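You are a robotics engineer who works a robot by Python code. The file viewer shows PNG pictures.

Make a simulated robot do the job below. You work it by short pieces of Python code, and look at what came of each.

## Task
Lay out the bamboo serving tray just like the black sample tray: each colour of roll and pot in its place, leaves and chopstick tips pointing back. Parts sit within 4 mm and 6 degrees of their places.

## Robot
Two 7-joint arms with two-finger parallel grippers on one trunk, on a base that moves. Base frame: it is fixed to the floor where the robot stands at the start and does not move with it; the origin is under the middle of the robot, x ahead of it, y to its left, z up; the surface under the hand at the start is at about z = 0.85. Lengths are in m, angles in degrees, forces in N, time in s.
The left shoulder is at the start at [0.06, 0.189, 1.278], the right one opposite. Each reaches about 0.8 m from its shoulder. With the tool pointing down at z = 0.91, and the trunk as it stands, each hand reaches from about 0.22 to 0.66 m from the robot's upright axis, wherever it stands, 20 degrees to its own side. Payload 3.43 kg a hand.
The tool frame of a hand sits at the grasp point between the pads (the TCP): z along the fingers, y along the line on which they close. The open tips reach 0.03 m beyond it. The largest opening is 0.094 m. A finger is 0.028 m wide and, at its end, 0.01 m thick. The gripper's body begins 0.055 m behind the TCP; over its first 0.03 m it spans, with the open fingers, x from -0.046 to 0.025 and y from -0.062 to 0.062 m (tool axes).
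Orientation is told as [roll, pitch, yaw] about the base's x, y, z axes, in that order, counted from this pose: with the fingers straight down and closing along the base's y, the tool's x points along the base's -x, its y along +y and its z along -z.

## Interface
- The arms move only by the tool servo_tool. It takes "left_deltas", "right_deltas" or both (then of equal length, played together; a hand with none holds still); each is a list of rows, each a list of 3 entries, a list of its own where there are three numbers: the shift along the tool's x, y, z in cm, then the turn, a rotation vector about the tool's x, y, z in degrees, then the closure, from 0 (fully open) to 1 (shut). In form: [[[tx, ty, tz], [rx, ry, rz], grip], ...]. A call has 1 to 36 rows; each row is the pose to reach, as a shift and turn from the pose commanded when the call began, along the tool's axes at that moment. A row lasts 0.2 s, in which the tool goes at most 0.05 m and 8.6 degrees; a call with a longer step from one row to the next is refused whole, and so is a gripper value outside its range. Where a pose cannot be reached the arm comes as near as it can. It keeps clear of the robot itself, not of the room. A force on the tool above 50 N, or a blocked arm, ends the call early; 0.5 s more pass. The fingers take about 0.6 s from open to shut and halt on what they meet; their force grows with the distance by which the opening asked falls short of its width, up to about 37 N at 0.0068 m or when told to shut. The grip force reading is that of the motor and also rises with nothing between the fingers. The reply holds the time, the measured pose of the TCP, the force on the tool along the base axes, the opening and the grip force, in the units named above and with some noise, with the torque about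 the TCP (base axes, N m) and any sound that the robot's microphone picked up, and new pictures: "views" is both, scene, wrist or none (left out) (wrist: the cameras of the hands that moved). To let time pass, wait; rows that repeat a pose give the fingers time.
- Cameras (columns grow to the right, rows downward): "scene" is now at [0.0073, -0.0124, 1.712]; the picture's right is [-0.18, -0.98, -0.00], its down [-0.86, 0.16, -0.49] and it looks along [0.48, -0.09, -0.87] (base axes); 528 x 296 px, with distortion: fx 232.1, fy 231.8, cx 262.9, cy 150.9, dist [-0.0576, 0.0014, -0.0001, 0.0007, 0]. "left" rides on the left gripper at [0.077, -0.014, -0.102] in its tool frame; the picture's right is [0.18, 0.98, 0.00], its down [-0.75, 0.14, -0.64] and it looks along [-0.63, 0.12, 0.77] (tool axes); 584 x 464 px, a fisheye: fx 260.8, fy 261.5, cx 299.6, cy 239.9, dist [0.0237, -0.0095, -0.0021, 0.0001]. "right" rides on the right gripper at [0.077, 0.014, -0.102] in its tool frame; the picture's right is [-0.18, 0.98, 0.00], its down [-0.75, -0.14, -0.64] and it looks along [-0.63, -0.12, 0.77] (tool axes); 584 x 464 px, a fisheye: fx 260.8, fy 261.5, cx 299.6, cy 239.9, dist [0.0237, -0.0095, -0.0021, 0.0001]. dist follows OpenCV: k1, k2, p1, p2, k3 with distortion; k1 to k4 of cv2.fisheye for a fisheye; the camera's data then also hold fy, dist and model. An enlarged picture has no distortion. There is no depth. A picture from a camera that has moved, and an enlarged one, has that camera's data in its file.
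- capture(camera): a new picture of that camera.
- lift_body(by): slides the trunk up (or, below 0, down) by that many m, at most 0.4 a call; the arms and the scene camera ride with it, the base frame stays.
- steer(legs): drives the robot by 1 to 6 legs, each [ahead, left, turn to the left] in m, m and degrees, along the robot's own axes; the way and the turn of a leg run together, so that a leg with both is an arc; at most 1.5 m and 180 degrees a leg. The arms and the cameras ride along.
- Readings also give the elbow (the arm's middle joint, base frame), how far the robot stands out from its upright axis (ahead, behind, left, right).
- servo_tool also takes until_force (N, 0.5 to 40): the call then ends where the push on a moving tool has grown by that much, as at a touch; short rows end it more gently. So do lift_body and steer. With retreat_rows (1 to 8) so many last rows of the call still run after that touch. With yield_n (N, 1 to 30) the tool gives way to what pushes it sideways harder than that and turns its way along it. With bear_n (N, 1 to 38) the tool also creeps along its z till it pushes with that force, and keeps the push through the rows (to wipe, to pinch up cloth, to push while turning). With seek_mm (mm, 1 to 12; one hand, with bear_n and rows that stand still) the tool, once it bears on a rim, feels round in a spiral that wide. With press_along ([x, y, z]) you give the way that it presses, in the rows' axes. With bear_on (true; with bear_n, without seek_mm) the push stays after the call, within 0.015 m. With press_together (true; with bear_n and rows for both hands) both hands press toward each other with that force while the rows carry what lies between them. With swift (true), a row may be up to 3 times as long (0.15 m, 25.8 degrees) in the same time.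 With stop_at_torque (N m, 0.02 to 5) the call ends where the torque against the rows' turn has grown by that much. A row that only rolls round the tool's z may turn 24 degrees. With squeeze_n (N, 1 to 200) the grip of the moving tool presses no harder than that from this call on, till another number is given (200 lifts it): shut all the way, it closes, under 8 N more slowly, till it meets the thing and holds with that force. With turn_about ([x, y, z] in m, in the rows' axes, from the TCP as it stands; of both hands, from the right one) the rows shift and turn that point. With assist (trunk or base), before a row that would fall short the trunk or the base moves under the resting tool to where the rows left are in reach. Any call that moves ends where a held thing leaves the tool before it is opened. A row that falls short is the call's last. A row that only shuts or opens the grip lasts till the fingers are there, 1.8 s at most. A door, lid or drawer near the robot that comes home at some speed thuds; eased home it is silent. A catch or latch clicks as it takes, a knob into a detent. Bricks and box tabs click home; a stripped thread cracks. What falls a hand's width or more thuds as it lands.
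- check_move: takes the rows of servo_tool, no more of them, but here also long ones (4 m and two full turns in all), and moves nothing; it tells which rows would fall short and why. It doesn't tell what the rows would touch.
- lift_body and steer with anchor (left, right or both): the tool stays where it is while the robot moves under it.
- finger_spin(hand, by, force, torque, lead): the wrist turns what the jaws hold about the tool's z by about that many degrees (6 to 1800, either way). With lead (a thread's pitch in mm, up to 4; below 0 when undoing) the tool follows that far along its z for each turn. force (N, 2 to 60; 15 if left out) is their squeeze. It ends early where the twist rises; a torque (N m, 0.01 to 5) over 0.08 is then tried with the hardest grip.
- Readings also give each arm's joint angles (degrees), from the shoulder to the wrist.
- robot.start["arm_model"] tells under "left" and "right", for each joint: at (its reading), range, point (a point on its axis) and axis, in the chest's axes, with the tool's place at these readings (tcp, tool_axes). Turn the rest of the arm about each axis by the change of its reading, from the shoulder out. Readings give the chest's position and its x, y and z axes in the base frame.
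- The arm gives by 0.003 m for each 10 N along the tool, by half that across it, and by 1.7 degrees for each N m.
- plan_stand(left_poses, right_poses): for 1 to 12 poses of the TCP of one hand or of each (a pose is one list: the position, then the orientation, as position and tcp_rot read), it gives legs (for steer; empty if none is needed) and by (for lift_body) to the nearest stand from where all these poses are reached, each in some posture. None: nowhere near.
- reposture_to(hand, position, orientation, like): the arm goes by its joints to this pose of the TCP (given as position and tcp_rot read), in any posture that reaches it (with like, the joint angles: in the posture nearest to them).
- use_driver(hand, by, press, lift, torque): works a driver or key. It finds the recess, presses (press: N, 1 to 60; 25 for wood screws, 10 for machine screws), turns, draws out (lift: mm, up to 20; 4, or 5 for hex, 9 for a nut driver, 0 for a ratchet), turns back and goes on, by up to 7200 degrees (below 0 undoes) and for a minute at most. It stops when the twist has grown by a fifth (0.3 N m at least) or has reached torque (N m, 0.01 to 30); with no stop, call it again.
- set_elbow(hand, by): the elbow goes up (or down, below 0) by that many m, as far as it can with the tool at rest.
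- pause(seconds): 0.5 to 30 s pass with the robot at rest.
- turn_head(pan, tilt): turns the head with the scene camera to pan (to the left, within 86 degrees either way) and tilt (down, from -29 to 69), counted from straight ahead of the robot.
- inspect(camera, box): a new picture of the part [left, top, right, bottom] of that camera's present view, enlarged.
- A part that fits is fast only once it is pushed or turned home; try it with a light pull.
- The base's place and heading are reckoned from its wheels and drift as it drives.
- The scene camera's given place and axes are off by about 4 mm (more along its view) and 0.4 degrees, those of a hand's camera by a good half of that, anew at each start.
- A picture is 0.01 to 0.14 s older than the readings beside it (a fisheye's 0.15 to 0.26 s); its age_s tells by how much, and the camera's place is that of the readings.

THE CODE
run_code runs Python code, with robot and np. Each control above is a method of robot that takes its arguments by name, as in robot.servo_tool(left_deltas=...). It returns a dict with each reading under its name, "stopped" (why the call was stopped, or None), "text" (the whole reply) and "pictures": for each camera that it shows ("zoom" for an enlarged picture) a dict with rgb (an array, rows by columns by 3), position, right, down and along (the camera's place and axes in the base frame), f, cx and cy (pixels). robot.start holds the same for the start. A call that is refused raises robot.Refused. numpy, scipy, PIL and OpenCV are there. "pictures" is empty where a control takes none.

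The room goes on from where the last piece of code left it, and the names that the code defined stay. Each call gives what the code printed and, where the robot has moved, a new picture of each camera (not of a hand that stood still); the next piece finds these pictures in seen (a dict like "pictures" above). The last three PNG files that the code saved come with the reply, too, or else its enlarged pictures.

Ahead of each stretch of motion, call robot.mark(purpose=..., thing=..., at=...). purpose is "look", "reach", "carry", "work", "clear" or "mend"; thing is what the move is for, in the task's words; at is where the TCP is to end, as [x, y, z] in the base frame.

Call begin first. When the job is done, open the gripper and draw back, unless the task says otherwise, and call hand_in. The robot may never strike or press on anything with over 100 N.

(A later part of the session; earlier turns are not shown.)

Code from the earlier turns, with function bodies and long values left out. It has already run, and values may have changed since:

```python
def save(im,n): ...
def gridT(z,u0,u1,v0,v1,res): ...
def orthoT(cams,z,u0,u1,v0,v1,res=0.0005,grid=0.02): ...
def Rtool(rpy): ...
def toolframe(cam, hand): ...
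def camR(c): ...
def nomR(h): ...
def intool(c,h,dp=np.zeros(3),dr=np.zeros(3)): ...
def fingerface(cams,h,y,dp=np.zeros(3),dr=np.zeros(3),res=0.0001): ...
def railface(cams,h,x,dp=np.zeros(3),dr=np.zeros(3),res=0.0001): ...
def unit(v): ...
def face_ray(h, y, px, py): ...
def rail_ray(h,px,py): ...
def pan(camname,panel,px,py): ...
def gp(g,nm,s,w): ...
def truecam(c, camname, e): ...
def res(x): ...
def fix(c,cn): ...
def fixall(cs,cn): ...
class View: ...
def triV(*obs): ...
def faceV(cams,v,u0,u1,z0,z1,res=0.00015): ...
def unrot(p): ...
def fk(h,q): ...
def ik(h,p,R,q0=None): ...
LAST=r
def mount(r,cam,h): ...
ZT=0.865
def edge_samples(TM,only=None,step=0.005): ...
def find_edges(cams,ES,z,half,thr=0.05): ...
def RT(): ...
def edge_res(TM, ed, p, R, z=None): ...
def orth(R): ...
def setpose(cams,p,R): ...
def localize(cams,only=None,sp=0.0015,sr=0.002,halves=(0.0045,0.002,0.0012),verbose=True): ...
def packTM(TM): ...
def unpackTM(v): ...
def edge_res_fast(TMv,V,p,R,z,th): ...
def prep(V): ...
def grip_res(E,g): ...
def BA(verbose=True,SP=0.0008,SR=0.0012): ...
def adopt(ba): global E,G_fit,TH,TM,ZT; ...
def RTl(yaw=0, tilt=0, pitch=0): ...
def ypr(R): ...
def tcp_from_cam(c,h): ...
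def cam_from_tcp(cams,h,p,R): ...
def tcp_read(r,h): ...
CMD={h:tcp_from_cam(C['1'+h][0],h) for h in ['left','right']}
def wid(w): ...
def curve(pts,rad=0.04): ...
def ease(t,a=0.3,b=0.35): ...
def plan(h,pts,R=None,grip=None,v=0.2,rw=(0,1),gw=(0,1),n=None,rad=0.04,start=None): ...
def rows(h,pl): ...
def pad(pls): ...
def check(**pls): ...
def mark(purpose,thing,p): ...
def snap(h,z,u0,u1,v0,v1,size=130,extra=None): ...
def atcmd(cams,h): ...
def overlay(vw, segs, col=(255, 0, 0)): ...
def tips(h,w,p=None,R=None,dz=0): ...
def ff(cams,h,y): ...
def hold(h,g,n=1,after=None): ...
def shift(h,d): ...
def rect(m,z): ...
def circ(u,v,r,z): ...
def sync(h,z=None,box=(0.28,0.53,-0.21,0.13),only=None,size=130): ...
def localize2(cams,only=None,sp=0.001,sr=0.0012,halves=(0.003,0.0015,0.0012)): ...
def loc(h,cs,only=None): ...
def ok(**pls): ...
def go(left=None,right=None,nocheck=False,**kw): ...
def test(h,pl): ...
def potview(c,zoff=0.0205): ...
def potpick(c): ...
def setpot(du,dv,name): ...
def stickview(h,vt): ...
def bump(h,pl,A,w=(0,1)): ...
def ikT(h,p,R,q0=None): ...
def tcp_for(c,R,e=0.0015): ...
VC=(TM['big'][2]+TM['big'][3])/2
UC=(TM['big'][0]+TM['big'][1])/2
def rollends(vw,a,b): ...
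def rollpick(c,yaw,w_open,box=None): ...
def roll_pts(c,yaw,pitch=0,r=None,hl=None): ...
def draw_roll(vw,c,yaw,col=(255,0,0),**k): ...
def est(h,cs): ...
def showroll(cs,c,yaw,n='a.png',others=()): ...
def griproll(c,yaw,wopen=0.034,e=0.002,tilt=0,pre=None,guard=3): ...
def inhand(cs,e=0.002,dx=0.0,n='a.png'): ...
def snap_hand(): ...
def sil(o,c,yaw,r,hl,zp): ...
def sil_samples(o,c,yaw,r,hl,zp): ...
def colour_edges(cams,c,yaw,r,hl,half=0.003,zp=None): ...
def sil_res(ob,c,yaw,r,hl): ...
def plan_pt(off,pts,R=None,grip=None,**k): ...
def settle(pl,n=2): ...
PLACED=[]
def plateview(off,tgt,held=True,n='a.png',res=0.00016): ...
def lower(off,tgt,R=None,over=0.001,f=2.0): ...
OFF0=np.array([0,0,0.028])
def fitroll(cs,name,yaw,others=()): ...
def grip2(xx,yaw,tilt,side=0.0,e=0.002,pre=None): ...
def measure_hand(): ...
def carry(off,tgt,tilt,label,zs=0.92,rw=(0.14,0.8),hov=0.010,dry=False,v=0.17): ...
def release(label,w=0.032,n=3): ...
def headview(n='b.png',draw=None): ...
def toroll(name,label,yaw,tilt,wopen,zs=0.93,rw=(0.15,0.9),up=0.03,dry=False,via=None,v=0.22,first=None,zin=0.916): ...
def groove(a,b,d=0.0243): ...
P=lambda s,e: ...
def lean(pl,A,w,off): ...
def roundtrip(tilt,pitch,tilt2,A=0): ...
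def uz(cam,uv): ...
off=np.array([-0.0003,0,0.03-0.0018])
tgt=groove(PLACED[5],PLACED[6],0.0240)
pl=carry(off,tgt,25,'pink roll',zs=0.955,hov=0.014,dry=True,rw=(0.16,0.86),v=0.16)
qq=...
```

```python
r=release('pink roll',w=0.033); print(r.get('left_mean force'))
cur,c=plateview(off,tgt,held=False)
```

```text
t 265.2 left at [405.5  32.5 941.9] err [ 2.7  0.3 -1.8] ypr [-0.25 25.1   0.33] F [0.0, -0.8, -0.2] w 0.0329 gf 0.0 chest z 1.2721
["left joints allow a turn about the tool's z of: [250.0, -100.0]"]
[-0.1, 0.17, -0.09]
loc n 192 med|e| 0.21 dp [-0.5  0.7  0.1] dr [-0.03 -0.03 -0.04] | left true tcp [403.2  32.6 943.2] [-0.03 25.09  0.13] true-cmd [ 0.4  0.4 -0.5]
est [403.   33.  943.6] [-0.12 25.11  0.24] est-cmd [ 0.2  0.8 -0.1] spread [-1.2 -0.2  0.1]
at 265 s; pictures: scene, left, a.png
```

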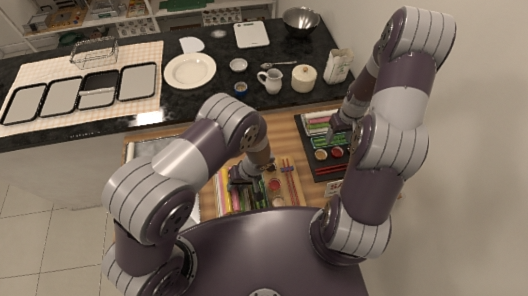

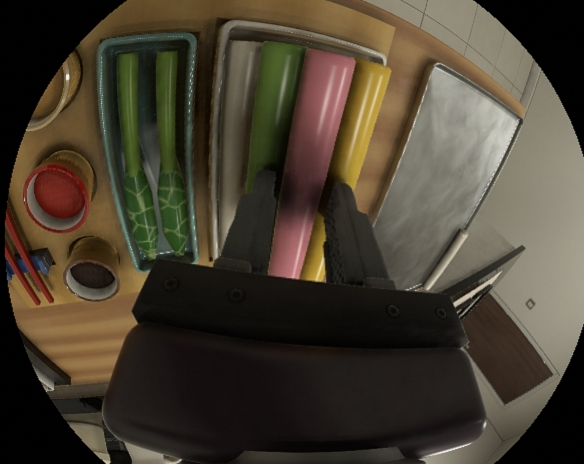

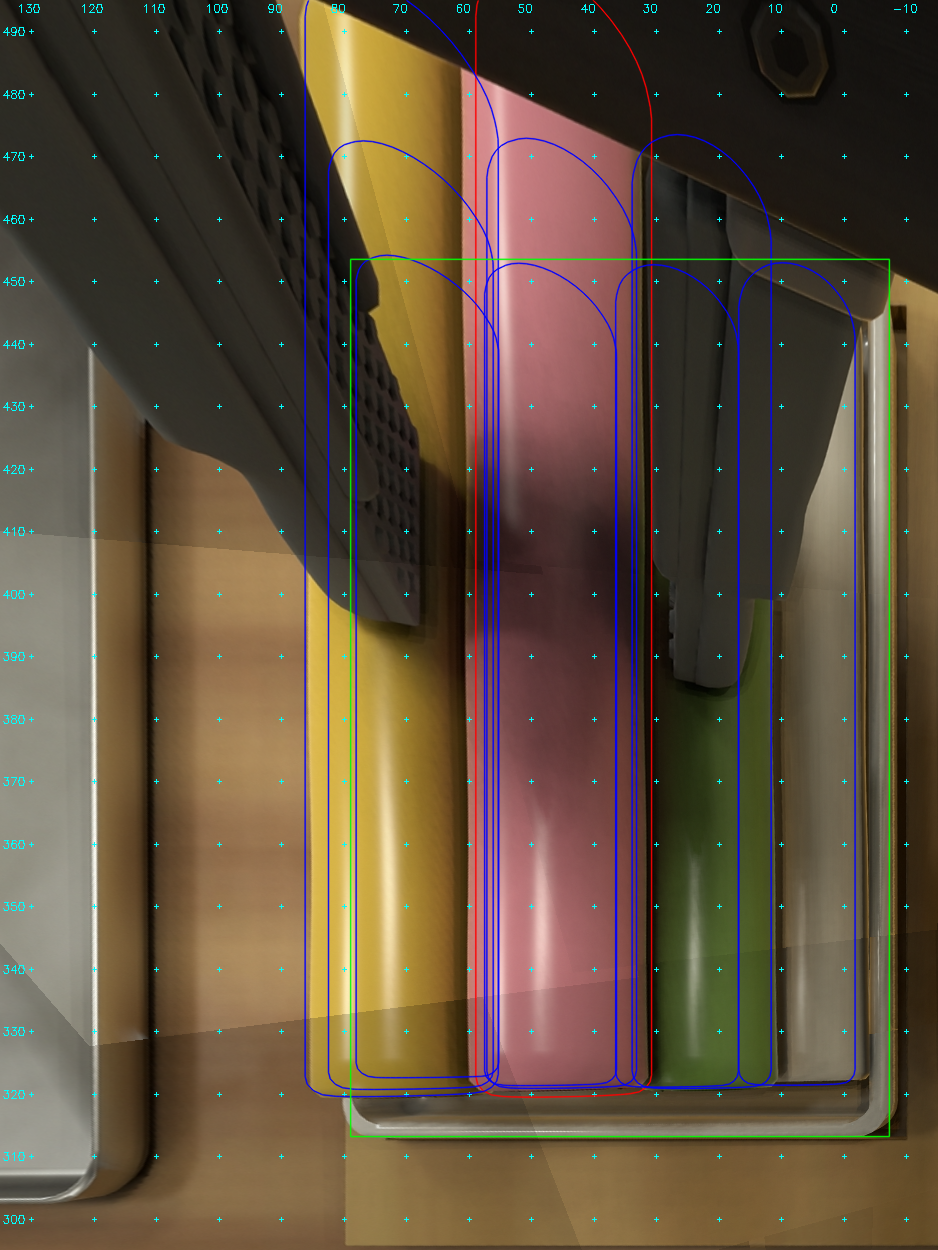

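```python
PLACED.append(np.array([0.403,0.0450,0.9147]))
pl=toroll('W3','white roll',-0.8,8,0.033,zs=0.965,dry=True,up=0.04,v=0.2,rw=(0.15,0.9))
qq=np.array(LAST['left_joint angles'])
for p,R,g in pl:
    qq=ikT('left',p,R,qq)[0]; print(np.round((p+R@OFF0)*1000,1),ypr(R),np.round(qq))
```

```text
21 (True, 'every row is in reach')
[403.1  41.7 923.8] [-0.03 25.09  0.13] [-46.  34.  48.  84. -30.  36.  74.]
[403.3  36.3 935.9] [-0.03 25.09  0.13] [-47.  33.  47.  85. -28.  38.  73.]
[408.8  39.5 953.3] [-0.03 25.09  0.13] [-46.  30.  46.  86. -28.  39.  71.]
[421.1  62.9 957.7] [-0.03 25.09  0.13] [-41.  28.  47.  88. -31.  38.  70.]
[436.3  92.9 960.8] [-0.04 24.71  0.13] [-36.  26.  48.  90. -35.  36.  68.]
[453.7 127.3 963.6] [-0.12 23.11  0.13] [-28.  24.  49.  91. -39.  33.  65.]
[471.3 161.8 960.7] [-0.2  21.3   0.12] [-21.  24.  49.  92. -43.  30.  61.]
[488.9 196.  955.4] [-0.28 19.49  0.11] [-13.  25.  49.  91. -45.  27.  55.]
[506.4 230.3 950.1] [-0.36 17.69  0.1 ] [ -6.  28.  46.  89. -46.  25.  49.]
[523.9 264.6 944.8] [-0.45 15.88  0.09] [  1.  32.  43.  88. -44.  23.  40.]
[541.5 298.9 939.5] [-0.53 14.08  0.07] [  7.  37.  38.  86. -39.  23.  29.]
[559.  333.1 934.2] [-0.61 12.27  0.05] [ 13.  42.  32.  83. -32.  23.  16.]
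[576.3 366.9 929. ] [-0.69 10.47  0.03] [ 18.  48.  27.  78. -24.  25.   4.]
[591.3 396.3 924.4] [-0.77  8.71  0.01] [ 21.  54.  23.  72. -17.  29.  -7.]
[603.7 420.5 920.7] [-0.8  8.  -0. ] [ 24.  59.  20.  67. -14.  32. -13.]
[613.3 439.4 916.5] [-0.8  8.  -0. ] [ 26.  63.  17.  62. -13.  35. -16.]
[618.5 450.6 907.2] [-0.8  8.  -0. ] [ 26.  66.  15.  58. -12.  37. -17.]
[619.2 453.2 897.8] [-0.8  8.  -0. ] [ 27.  68.  15.  57. -12.  37. -18.]
[619.2 453.7 893.7] [-0.8  8.  -0. ] [ 27.  69.  15.  56. -12.  37. -18.]
[619.2 453.7 893.7] [-0.8  8.  -0. ] [ 27.  69.  15.  56. -12.  37. -18.]
[619.2 453.7 893.7] [-0.8  8.  -0. ] [ 27.  69.  15.  56. -12.  37. -18.]
at 265 s; pictures: scene
```

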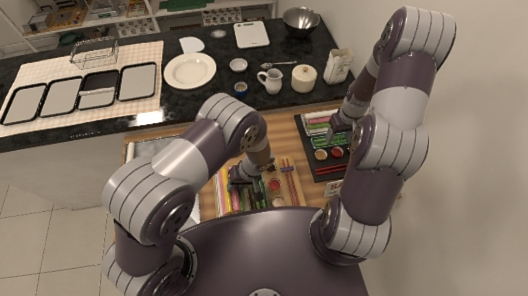

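```python
cs=toroll('W3','white roll',-0.8,8,0.033,zs=0.965,up=0.04,v=0.2,rw=(0.15,0.9))
xx=fitroll(cs,'W3',-0.8)
cur=headview()
```

```text
t 270.1 left at [619.4 450.7 918.5] err [ 0.3  0.9 -3. ] ypr [-0.59  7.7  -0.2 ] F [0.4, -1.3, 0.1] w 0.0329 gf 0.1 chest z 1.2715
["left joints allow a turn about the tool's z of: [150.0, -190.0]"]
[26.9, 69.5, 14.1, 57.3, -11.4, 35.8, -18.1]
est [616.5 450.7 920.1] [-0.58  7.67 -0.2 ] est-cmd [-2.6  0.8 -1.3] spread [-0.4  0.9  0.3]
roll [618.9 456.6] yaw -0.8 z 867.1 vs earlier [-0.4 -1. ] med 0.17
loc n 254 med|e| mm 0.12 dpT [-3.   3.4 -0.3] drT [-0.2  -0.06 -0.04]
at 270 s; pictures: scene, left, a.png, b.png
```

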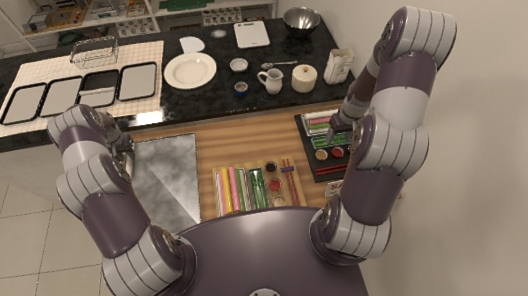

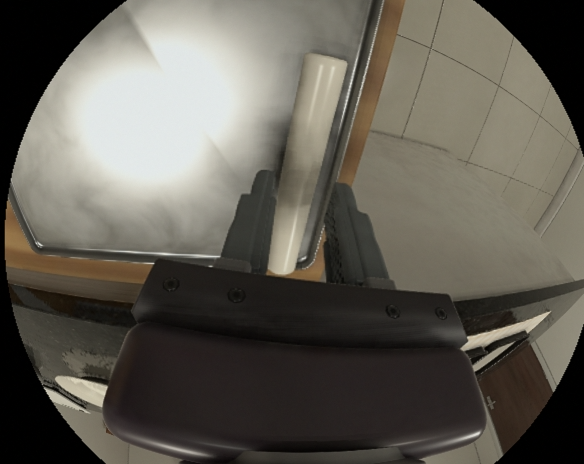

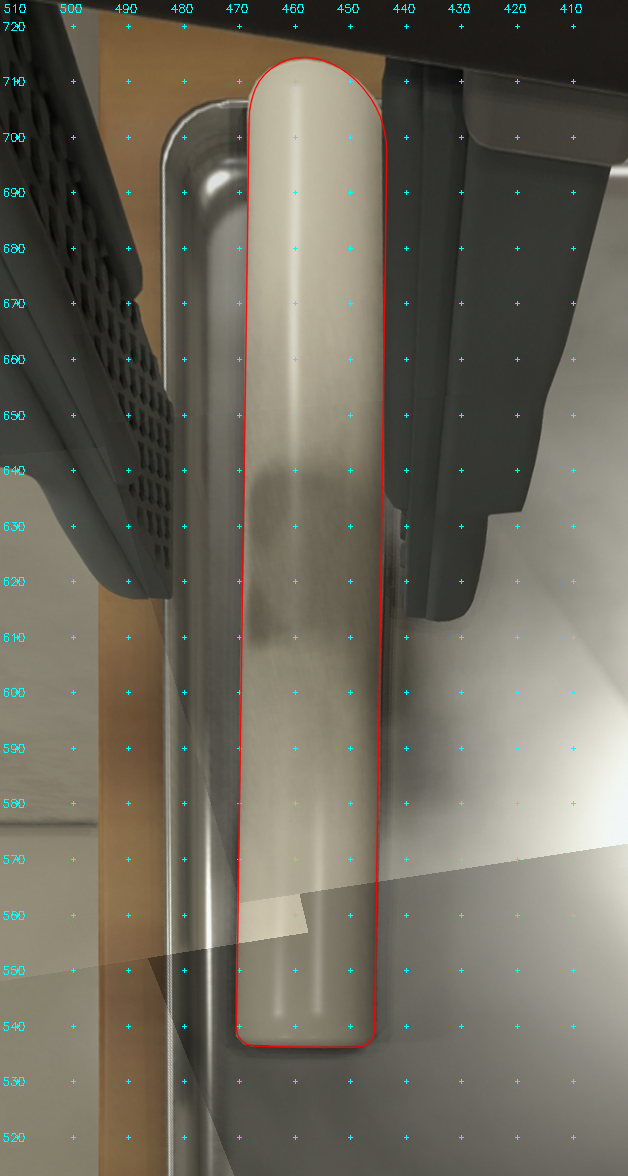

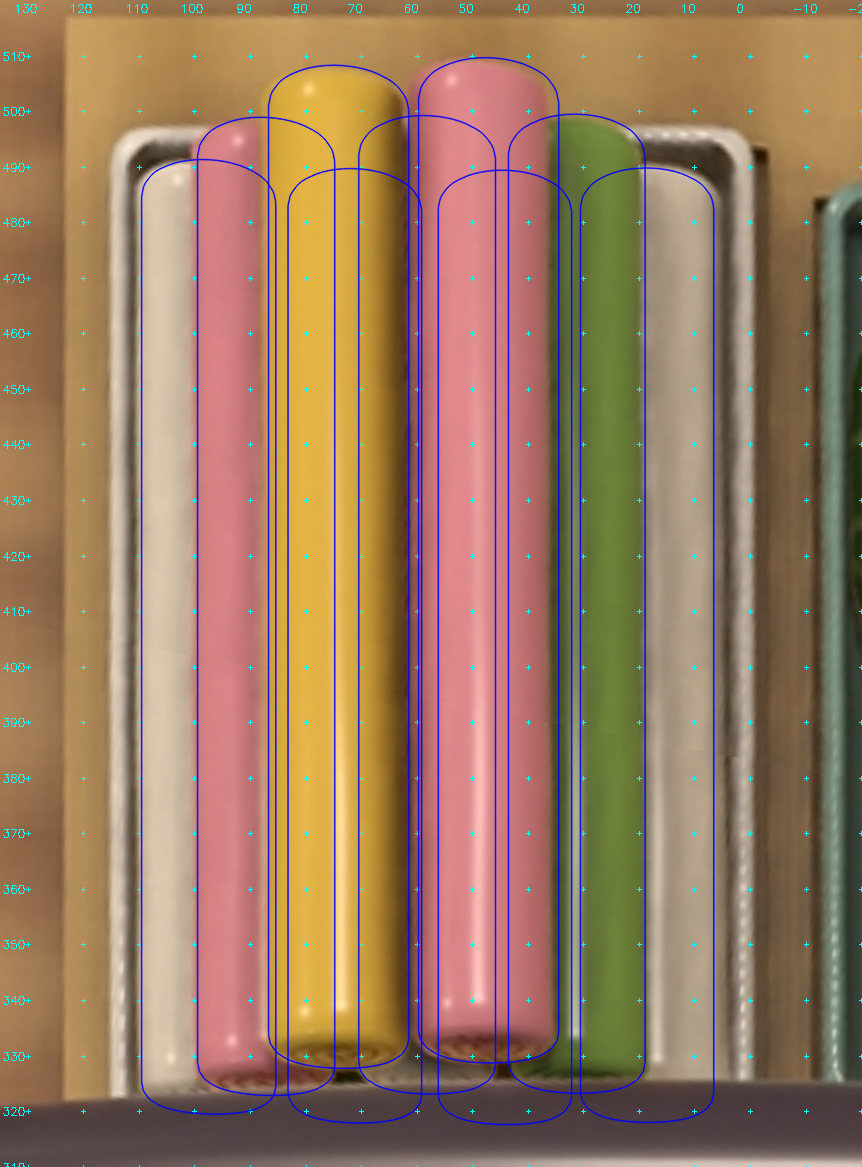

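```python
PLACED[8]=np.array([0.403,0.0460,0.9147]); PLACED[7]=np.array([0.4025,0.0715,0.9131]); PLACED[4]=np.array([0.4028,0.0855,0.8938])
off=grip2(xx,-0.8,8,e=0.002); print(off)
```

```text
t 271.7 left at [623.8 453.5 892.6] err [ 5.   0.8 -1.1] ypr [-0.6  8.  -0.1] F [-0.1, 0.0, 0.5] w 0.0329 gf 0.0 chest z 1.2715
["left joints allow a turn about the tool's z of: [150.0, -190.0]"]
t 272.9 left at [623.8 453.1 892.5] err [ 5.   0.4 -1.2] ypr [-0.61  7.9  -0.  ] F [-0.4, -0.2, 0.7] w 0.0254 gf 4.5 chest z 1.2716
["left joints allow a turn about the tool's z of: [150.0, -190.0]"]
[0.33, 0.27, 0.27]
est [620.5 452.7 894.8] [-0.59  8.   -0.06] est-cmd [ 1.7 -0.   1.1] spread [ 0.3  1.6 -1.1]
e by readings 0.9 in hand: dx -0.9 dy -0.1 yaw -0.36 e 0.8
[0.0009 0.     0.0292]
at 273 s; pictures: scene, left, a.png
```

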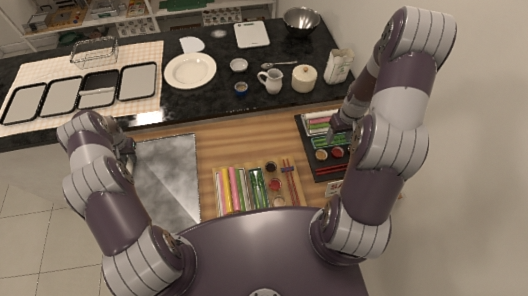

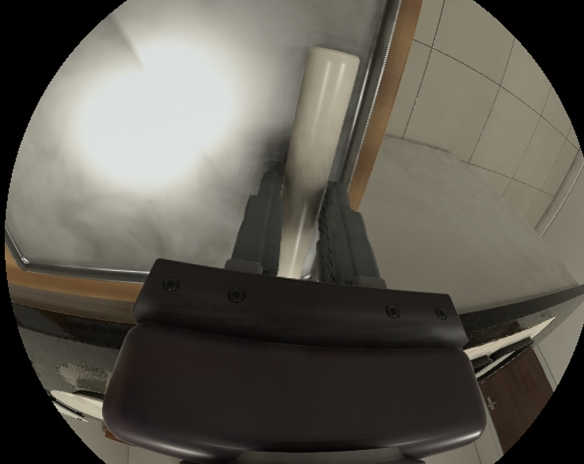

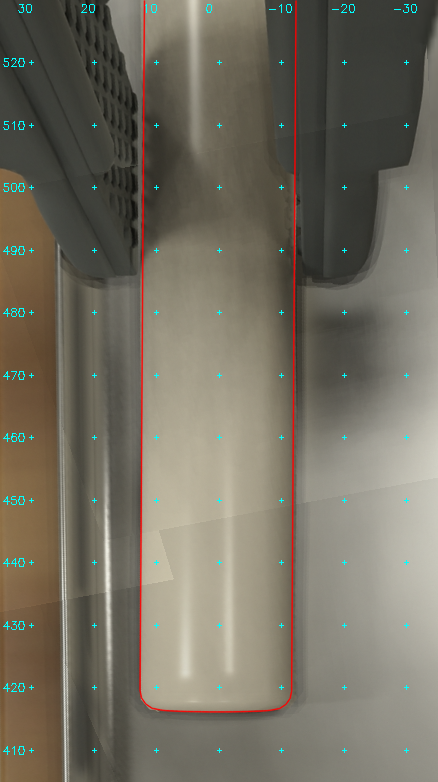

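```python
r=robot.capture(camera='left'); print(r['text'][:900])
off=measure_hand(); print(off)
```

```text
taken
est [620.5 452.7 894.8] [-0.59  8.   -0.06] est-cmd [ 1.7 -0.   1.1] spread [ 0.3  1.6 -1.1]
e by readings 0.9 in hand: dx -0.9 dy -0.1 yaw -0.38 e 0.8
[0.0009 0.     0.0292]
at 273 s; pictures: a.png
```

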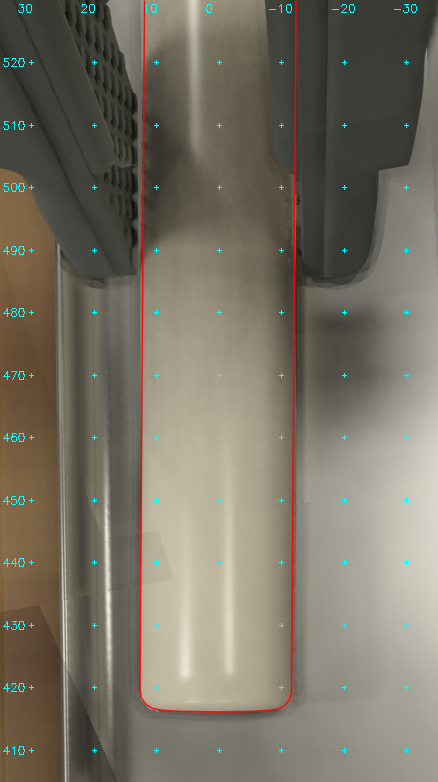

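```python
r=go(left=hold('left',1.0,1),squeeze_n=8)
off=measure_hand(); print(off)
off=np.array([off[0],0,0.03-0.0014])
tgt=groove(PLACED[7],PLACED[8],0.0240); print(tgt)
pl=carry(off,tgt,10,'white roll',zs=0.972,hov=0.011,dry=True,rw=(0.16,0.86),v=0.16)
qq=np.array(LAST['left_joint angles'])
for p,R,g in pl:
    qq=ikT('left',p,R,qq)[0]; print(np.round((p+R@off)*1000,1),ypr(R),np.round(qq))
```

```text
t 273.2 left at [623.8 453.1 892.5] err [ 5.   0.4 -1.2] ypr [-0.61  7.9  -0.  ] F [0.4, 0.2, 0.3] w 0.0254 gf 5.2 chest z 1.2715
["left joints allow a turn about the tool's z of: [150.0, -190.0]"]
est [620.5 452.7 894.8] [-0.59  8.   -0.06] est-cmd [ 1.7 -0.   1.1] spread [ 0.3  1.7 -1.1]
e by readings 0.9 in hand: dx -0.9 dy -0.1 yaw -0.37 e 0.8
[0.0009 0.     0.0292]
[0.4025 0.06   0.9342]
27 (True, 'every row is in reach')
[617.9 456.7 870.1] [-0.8  8.   0. ] [ 27.  74.  13.  54. -12.  36. -18.]
[617.9 456.7 879. ] [-0.8  8.   0. ] [ 27.  72.  14.  55. -12.  36. -18.]
[617.9 456.7 892.2] [-0.8  8.   0. ] [ 27.  70.  14.  57. -12.  37. -18.]
[617.9 456.7 909.7] [-0.8  8.   0. ] [ 27.  67.  14.  59. -12.  37. -18.]
[617.9 456.7 931.4] [-0.8  8.   0. ] [ 27.  64.  14.  61. -12.  38. -19.]
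[616.9 454.9 957.2] [-0.8  8.   0. ] [ 27.  60.  14.  64. -11.  40. -19.]
[605.4 433.7 972. ] [-0.77  8.08  0.  ] [ 25.  54.  17.  70. -12.  37. -16.]
[590.2 405.6 972. ] [-0.7   8.25  0.  ] [ 23.  48.  20.  77. -14.  33. -11.]
[574.9 377.5 972. ] [-0.63  8.42  0.  ] [ 20.  44.  23.  82. -17.  29.  -6.]
[559.7 349.5 972. ] [-0.56  8.6   0.  ] [ 17.  40.  26.  87. -19.  26.  -0.]
[544.5 321.4 972. ] [-0.49  8.78  0.  ] [ 14.  36.  29.  91. -22.  23.   6.]
[529.2 293.3 972. ] [-0.42  8.95  0.  ] [ 10.  32.  33.  94. -25.  21.  13.]
[514.  265.3 972. ] [-0.35  9.13  0.  ] [  6.  29.  36.  97. -28.  20.  21.]
[498.7 237.2 972. ] [-0.28  9.3   0.  ] [  1.  25.  40.  99. -30.  19.  28.]
[483.5 209.1 972. ] [-0.21  9.48  0.  ] [ -4.  22.  43. 100. -32.  18.  35.]
[468.2 181.  972. ] [-0.14  9.66  0.  ] [-10.  20.  45. 101. -32.  18.  41.]
[453.2 153.3 972. ] [-0.07  9.83  0.  ] [-15.  18.  47. 102. -32.  18.  46.]
[439.7 128.4 972. ] [-0.01  9.97  0.  ] [-21.  17.  49. 102. -30.  19.  50.]
[427.9 106.7 972. ] [ 0. 10.  0.] [-26.  17.  49. 102. -29.  19.  54.]
[417.8  88.3 972. ] [ 0. 10.  0.] [-30.  16.  49. 102. -27.  19.  56.]
[409.6  73.1 970.6] [ 0. 10.  0.] [-33.  17.  49. 102. -26.  20.  58.]
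[404.   62.9 963.8] [ 0. 10.  0.] [-35.  18.  50. 101. -25.  19.  60.]
[402.5  60.1 954.4] [ 0. 10.  0.] [-36.  19.  51.  99. -26.  19.  61.]
[402.5  60.  948. ] [ 0. 10.  0.] [-36.  20.  52.  98. -27.  18.  62.]
[402.5  60.  945.2] [ 0. 10.  0.] [-36.  20.  52.  98. -27.  18.  63.]
[402.5  60.  945.2] [ 0. 10.  0.] [-36.  20.  52.  98. -27.  18.  63.]
[402.5  60.  945.2] [ 0. 10.  0.] [-36.  20.  52.  98. -27.  18.  63.]
at 273 s; pictures: scene, a.png
```

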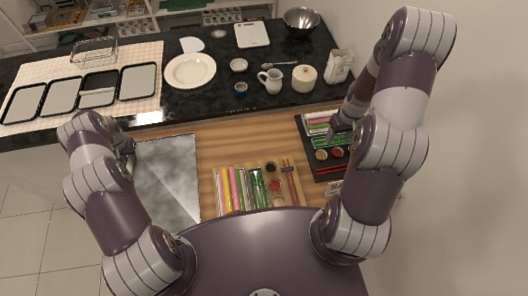

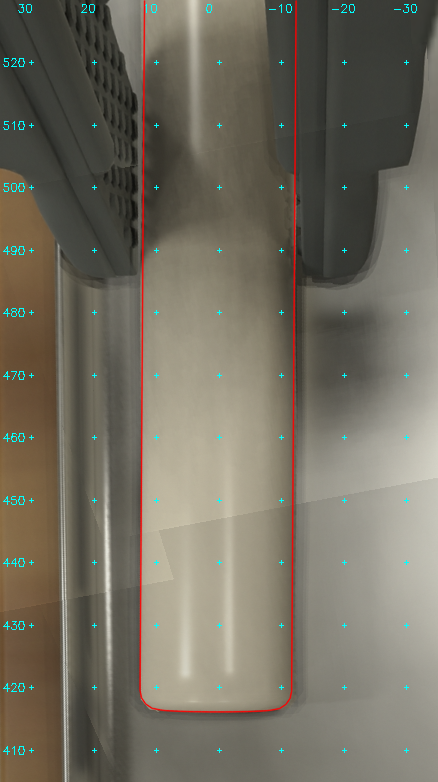

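```python
tgt=np.array([UC,0.0590,0.9342])
pl=carry(off,tgt,10,'white roll',zs=0.972,hov=0.011,dry=True,rw=(0.16,0.86),v=0.16)
mark('carry','white roll',tgt-RTl(0,10)@off)
r=go(left=pl,squeeze_n=10); print(r['left_joint angles'])
cur,c=plateview(off,tgt)
```

```text
27 (True, 'every row is in reach')
t 279.3 left at [408.9  53.8 971.3] err [ 5.5 -0.2 -2.1] ypr [-0.2 10.  -0.1] F [0.7, 0.6, -0.3] w 0.0248 gf 9.9 chest z 1.2716
["left joints allow a turn about the tool's z of: [260.0, -120.0]"]
[-35.5, 21.0, 51.9, 96.8, -27.6, 18.1, 62.5]
loc n 282 med|e| 0.09 dp [ 0.1 -0.7  0.3] dr [-0.05 -0.04 -0.03] | left true tcp [405.   52.4 973.4] [-0.24 10.17 -0.16] true-cmd [ 1.6 -1.6  0. ]
est [405.3  54.3 973.4] [-0.21 10.11 -0.11] est-cmd [ 1.9  0.3 -0. ] spread [ 1.  -0.1 -0.5]
held centre [404.2  57.5 945.2] to go [ -1.7   1.5 -11. ]
at 279 s; pictures: scene, left, a.png
```

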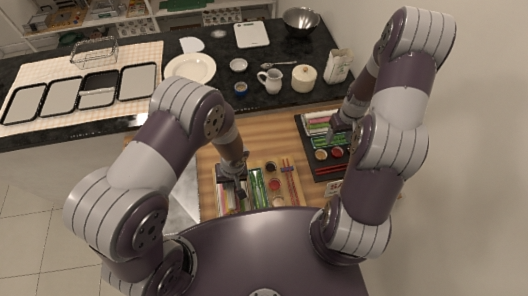

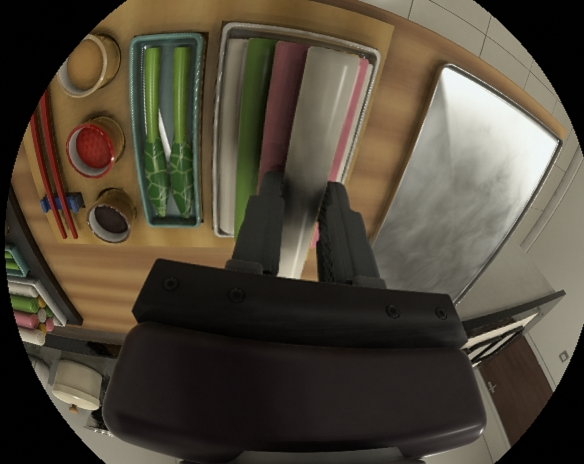

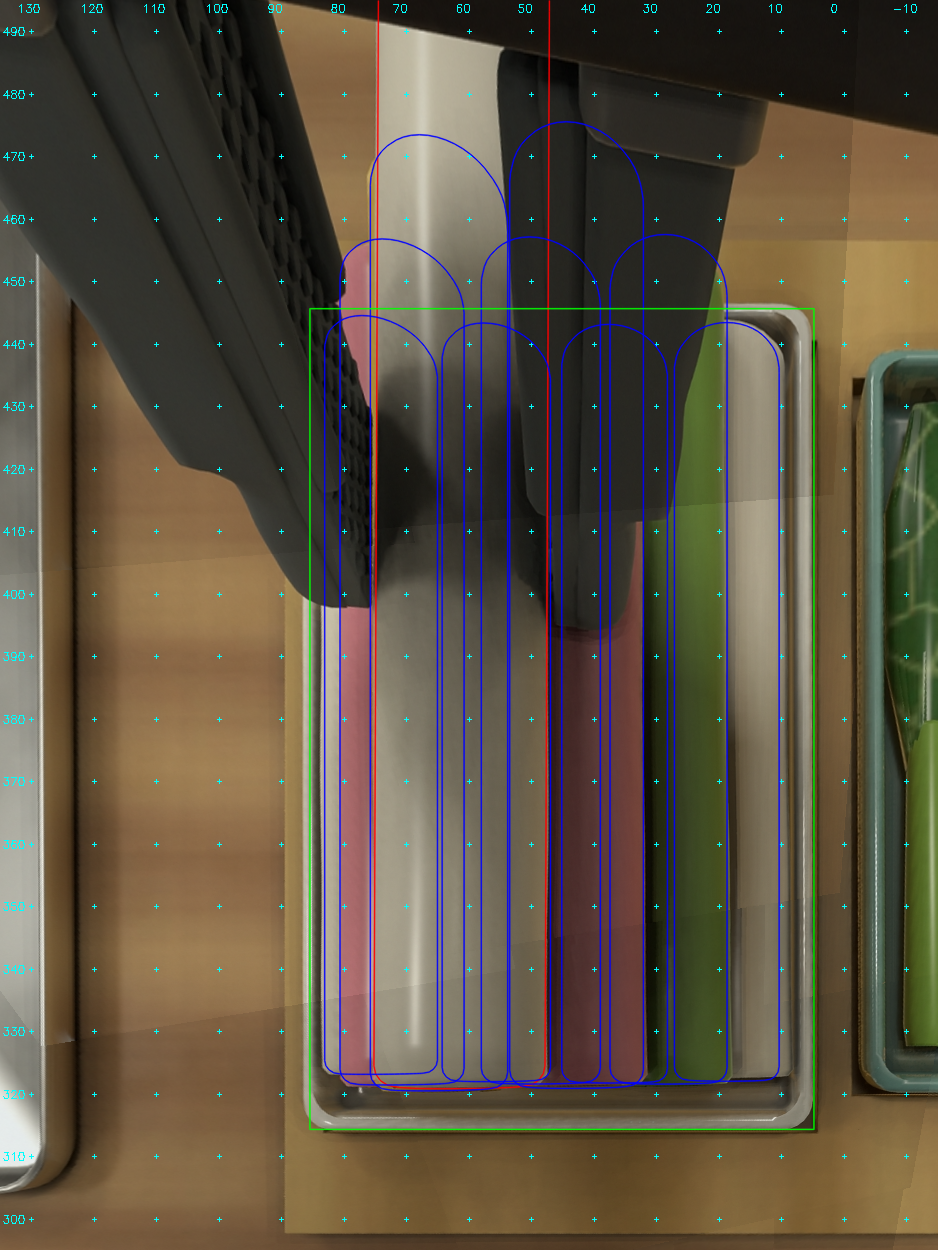

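```python
r=lower(off,tgt+[0.0003,-0.0005,0.0006],RTl(0,10),over=0.0,f=1.2)
cur,c=plateview(off,tgt)
```

```text
t 280.8 left at [405.2  54.1 961.3] err [ 1.5  0.6 -1.7] ypr [0.17 9.9  0.1 ] F [-0.4, -0.6, 0.5] w 0.0248 gf 9.9 chest z 1.2717
["left joints allow a turn about the tool's z of: [270.0, -120.0]"]
roll centre z about 0.9349344982638509
loc n 257 med|e| 0.08 dp [-0.5  1.7  1.8] dr [-0.01 -0.05 -0.01] | left true tcp [403.2  54.6 964. ] [0.22 9.82 0.11] true-cmd [-0.6  1.1  1. ]
est [402.9  54.3 962.9] [0.2  9.86 0.13] est-cmd [-0.9  0.8 -0.1] spread [-1.5  0.5  0.5]
held centre [402.2  59.5 935.8] to go [ 0.3 -0.5 -1.6]
at 281 s; pictures: scene, left, a.png
```

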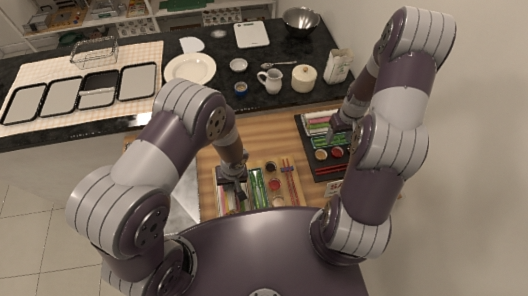

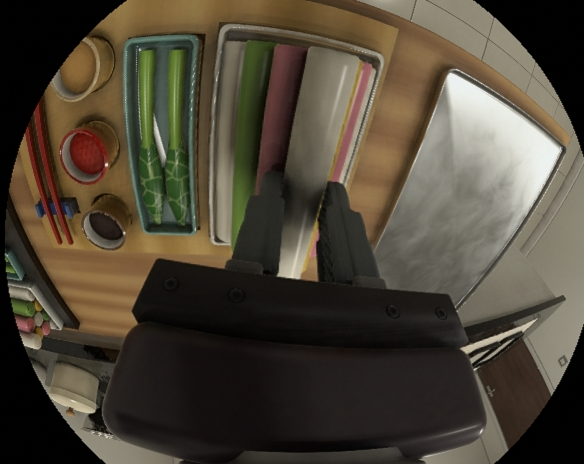

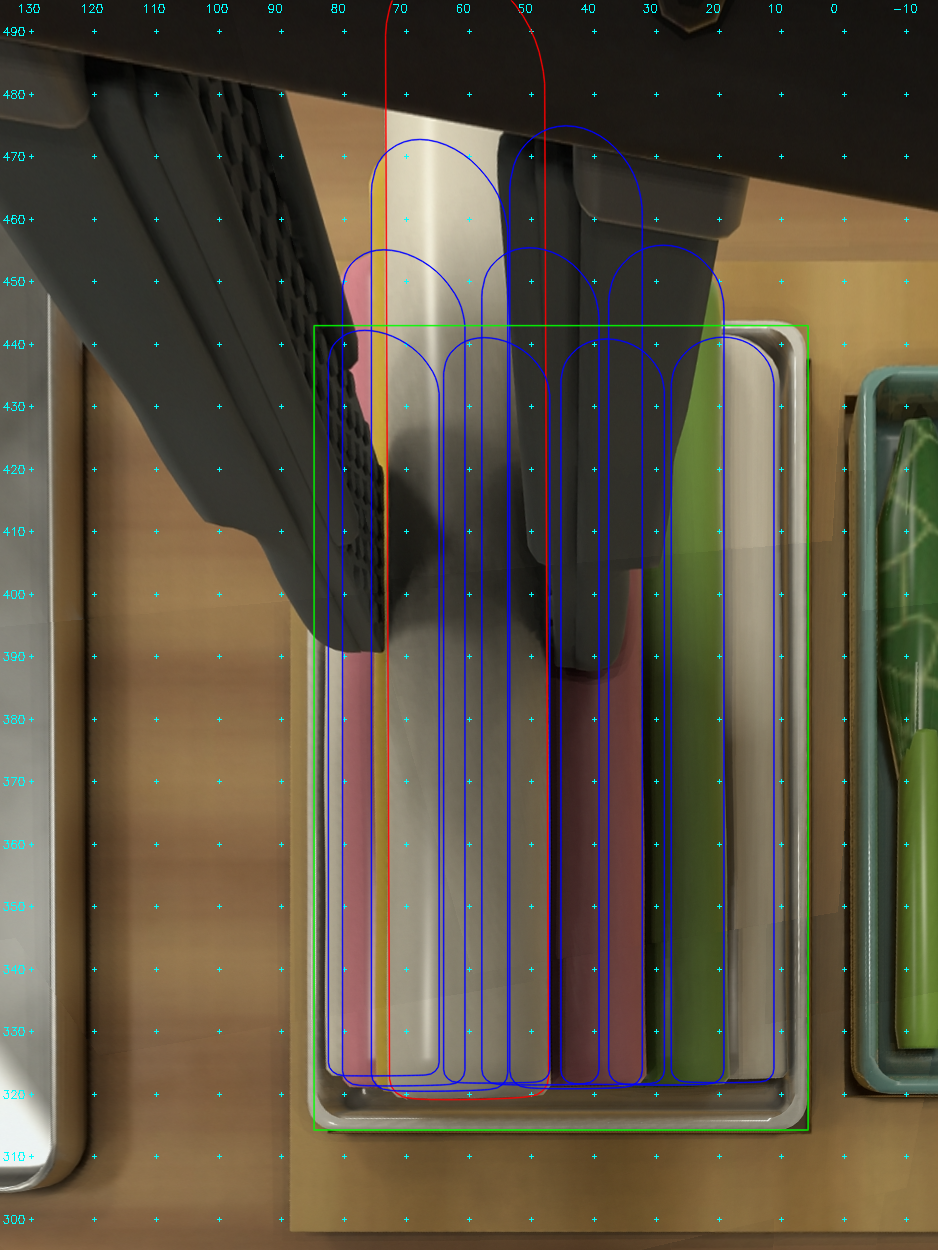

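```python
r=release('white roll',w=0.034); print(r.get('left_mean force'))
cur,c=plateview(off,tgt,held=False); CUR_TOP=cur
```

```text
t 281.7 left at [407.2  54.6 960.9] err [ 4.   0.  -3.1] ypr [ 0.15 10.    0.2 ] F [0.7, -0.6, -0.3] w 0.0341 gf 0.1 chest z 1.2716
["left joints allow a turn about the tool's z of: [270.0, -120.0]"]
[0.25, -0.04, -0.38]
loc n 259 med|e| 0.10 dp [-0.2  0.6  0. ] dr [ 0.03 -0.04  0.01] | left true tcp [403.4  54.3 961.6] [0.22 9.87 0.12] true-cmd [ 0.2 -0.3 -2.3]
est [403.8  54.9 962.4] [0.18 9.92 0.18] est-cmd [ 0.6  0.3 -1.6] spread [0.6 0.3 0.7]
at 282 s; pictures: scene, left, a.png
```

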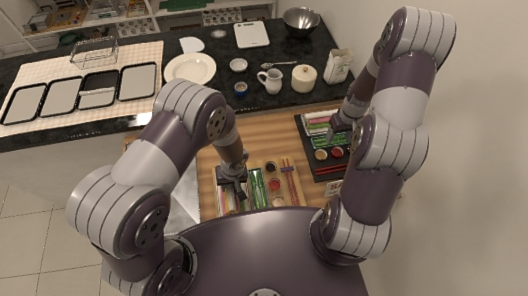

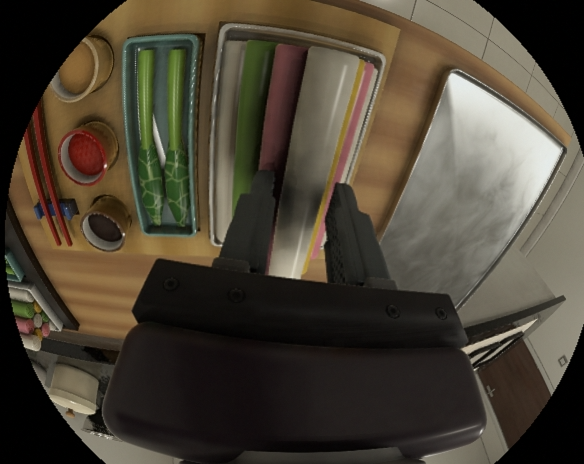

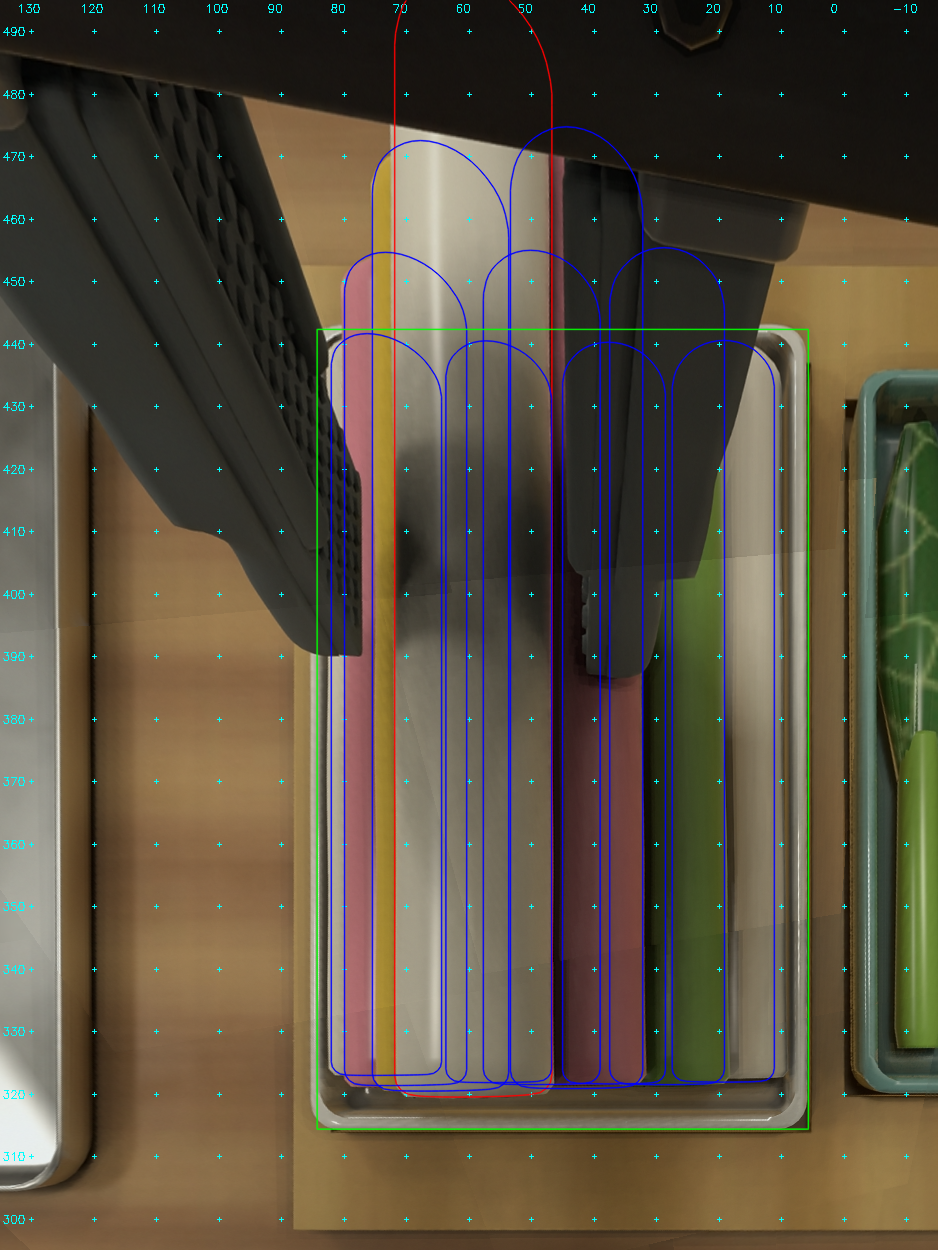

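```python
PLACED.append(np.array([0.4025,0.0591,0.9340]))
TIP=np.array([0,0,0.03])
Rp=RTl(0,-4,6); p,Ra=CMD['left']; c0=p+Ra@TIP
cp=np.array([0.4025,0.1145+0.006+0.027,0.8685])
pl=plan_pt(TIP,[c0-Ra[:,2]*0.034,(0.4025,cp[1]+0.002,0.966),cp+[0,0.001,0.03],cp],Rp,v=0.12,rad=0.025,rw=(0.12,0.6))
pl=settle(pl); print(len(pl),ok(left=pl))
qq=np.array(LAST['left_joint angles'])
def clear(p,R,w=0.034):
    pts=[]
    for s in (-1,1):
        for z,t in ((0.03,0.010),(0.015,0.013),(0.01,0.020),(-0.025,0.027),(-0.05,0.03)):
            for y in (w/2,w/2+t):
                for x in (-0.014,0.014): pts.append((x,s*y,z))
    for y in np.linspace(-0.062,0.062,25):
        for x in (-0.046,0.025): pts.append((x,y,-0.055))
    P=p+np.array(pts)@R.T; Q=np.array(PLACED)
    return round(1000*(np.linalg.norm(P[:,None,1:]-Q[None,:,1:],axis=2).min()-0.0122),1)
for p,R,g in pl:
    qq=ikT('left',p,R,qq)[0]; print(np.round((p+R@TIP)*1000,1),ypr(R),np.round(qq),clear(p,R))
print('pushed',clear(pl[-1][0]+[0,-0.007,0],Rp))
```

```text
15 (True, 'every row is in reach')
[403.3  58.7 936.7] [0.22 9.87 0.12] [-36.  22.  53.  96. -27.  17.  63.] 4.9
[403.3  57.2 947. ] [0.22 9.87 0.12] [-36.  20.  51.  98. -26.  18.  62.] 8.9
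[403.3  62.8 961.5] [0.19 9.36 0.34] [-35.  18.  50. 101. -24.  19.  59.] 15.6
[403.1  83.4 965.7] [0.02 6.   1.78] [-29.  17.  47. 106. -18.  14.  47.] 16.3
[402.9 105.9 965.8] [-0.07  2.58  3.23] [-21.  18.  45. 110.  -6.  11.  28.] 23.6
[402.7 128.3 965.7] [-0.07 -0.85  4.67] [-13.  14.  51. 108.   9.  12.   5.] 40.1
[402.5 146.6 954.8] [-0.   -3.88  5.95] [ -7.  12.  58. 102.  19.  14. -12.] 51.6
[402.5 149.  932.7] [ 0. -4.  6.] [ -6.  15.  61.  98.  22.  13. -15.] 41.4
[402.5 148.7 910.6] [ 0. -4.  6.] [ -6.  18.  65.  93.  25.  11. -18.] 27.8
[402.5 148.2 892.7] [ 0. -4.  6.] [ -6.  20.  68.  89.  27.  10. -20.] 18.0
[402.5 147.9 879.7] [ 0. -4.  6.] [ -6.  22.  70.  85.  28.  10. -22.] 11.8
[402.5 147.6 871.6] [ 0. -4.  6.] [ -6.  23.  71.  83.  29.  10. -23.] 11.0
[402.5 147.5 868.5] [ 0. -4.  6.] [ -6.  24.  71.  82.  29.   9. -23.] 8.5
[402.5 147.5 868.5] [ 0. -4.  6.] [ -6.  24.  71.  82.  29.   9. -23.] 8.5
[402.5 147.5 868.5] [ 0. -4.  6.] [ -6.  24.  71.  82.  29.   9. -23.] 8.5
pushed 4.2
at 282 s; pictures: scene
```

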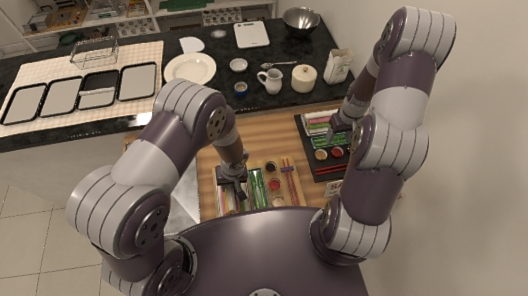

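```python
cp=np.array([0.4025,0.1145+0.006+0.027,0.8705])
pl=settle(plan_pt(TIP,[c0-Ra[:,2]*0.036,(0.4025,cp[1]+0.002,0.968),cp+[0,0.001,0.03],cp],Rp,v=0.11,rad=0.025,rw=(0.12,0.6)))
mark('reach','plate of rolls',cp-Rp@TIP)
r=go(left=pl); print(r['left_joint angles'])
def sideview(n='a.png',z=0.876):
    cs=snap('left',ZT,0.28,0.53,-0.05,0.19,size=110); cur,p,R=loc('left',cs); pe,_=est('left',cs)
    w=View(cur,z,0.295,0.52,0.02,0.19,0.00018,0.01)
    for q in PLACED: draw_roll(w,q,0,(0,0,255))
    overlay(w,[rect([UC-0.0933,UC+0.0933,VC-0.0573,VC+0.0573],0.876)],(0,255,0)); save(w.im,n); return cur,p,R,pe
cur,p_,R_,pe=sideview()
curh=headview()
```

```text
t 285.0 left at [409.5 149.5 899.5] err [ 3.8 -0.1 -0.8] ypr [ 0.26 -3.58  6.01] F [0.0, 0.0, -0.2] w 0.0341 gf 0.0 chest z 1.2715
["left joints allow a turn about the tool's z of: [160.0, -320.0]"]
[-6.4, 27.2, 64.5, 87.6, 34.9, 7.6, -28.0]
loc n 134 med|e| 0.10 dp [ 0.1  1.1 -0.3] dr [ 0.03 -0.01 -0.01] | left true tcp [404.7 149.7 900.5] [ 0.29 -3.61  6.22] true-cmd [-0.9  0.1  0.2]
est [405.4 149.8 901.3] [ 0.28 -3.61  6.12] est-cmd [-0.2  0.2  1. ] spread [1.8 0.2 0.1]
loc n 226 med|e| mm 0.11 dpT [-2.8  2.9 -0.1] drT [-0.17 -0.04 -0.03]
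at 285 s; pictures: scene, left, a.png, b.png
```

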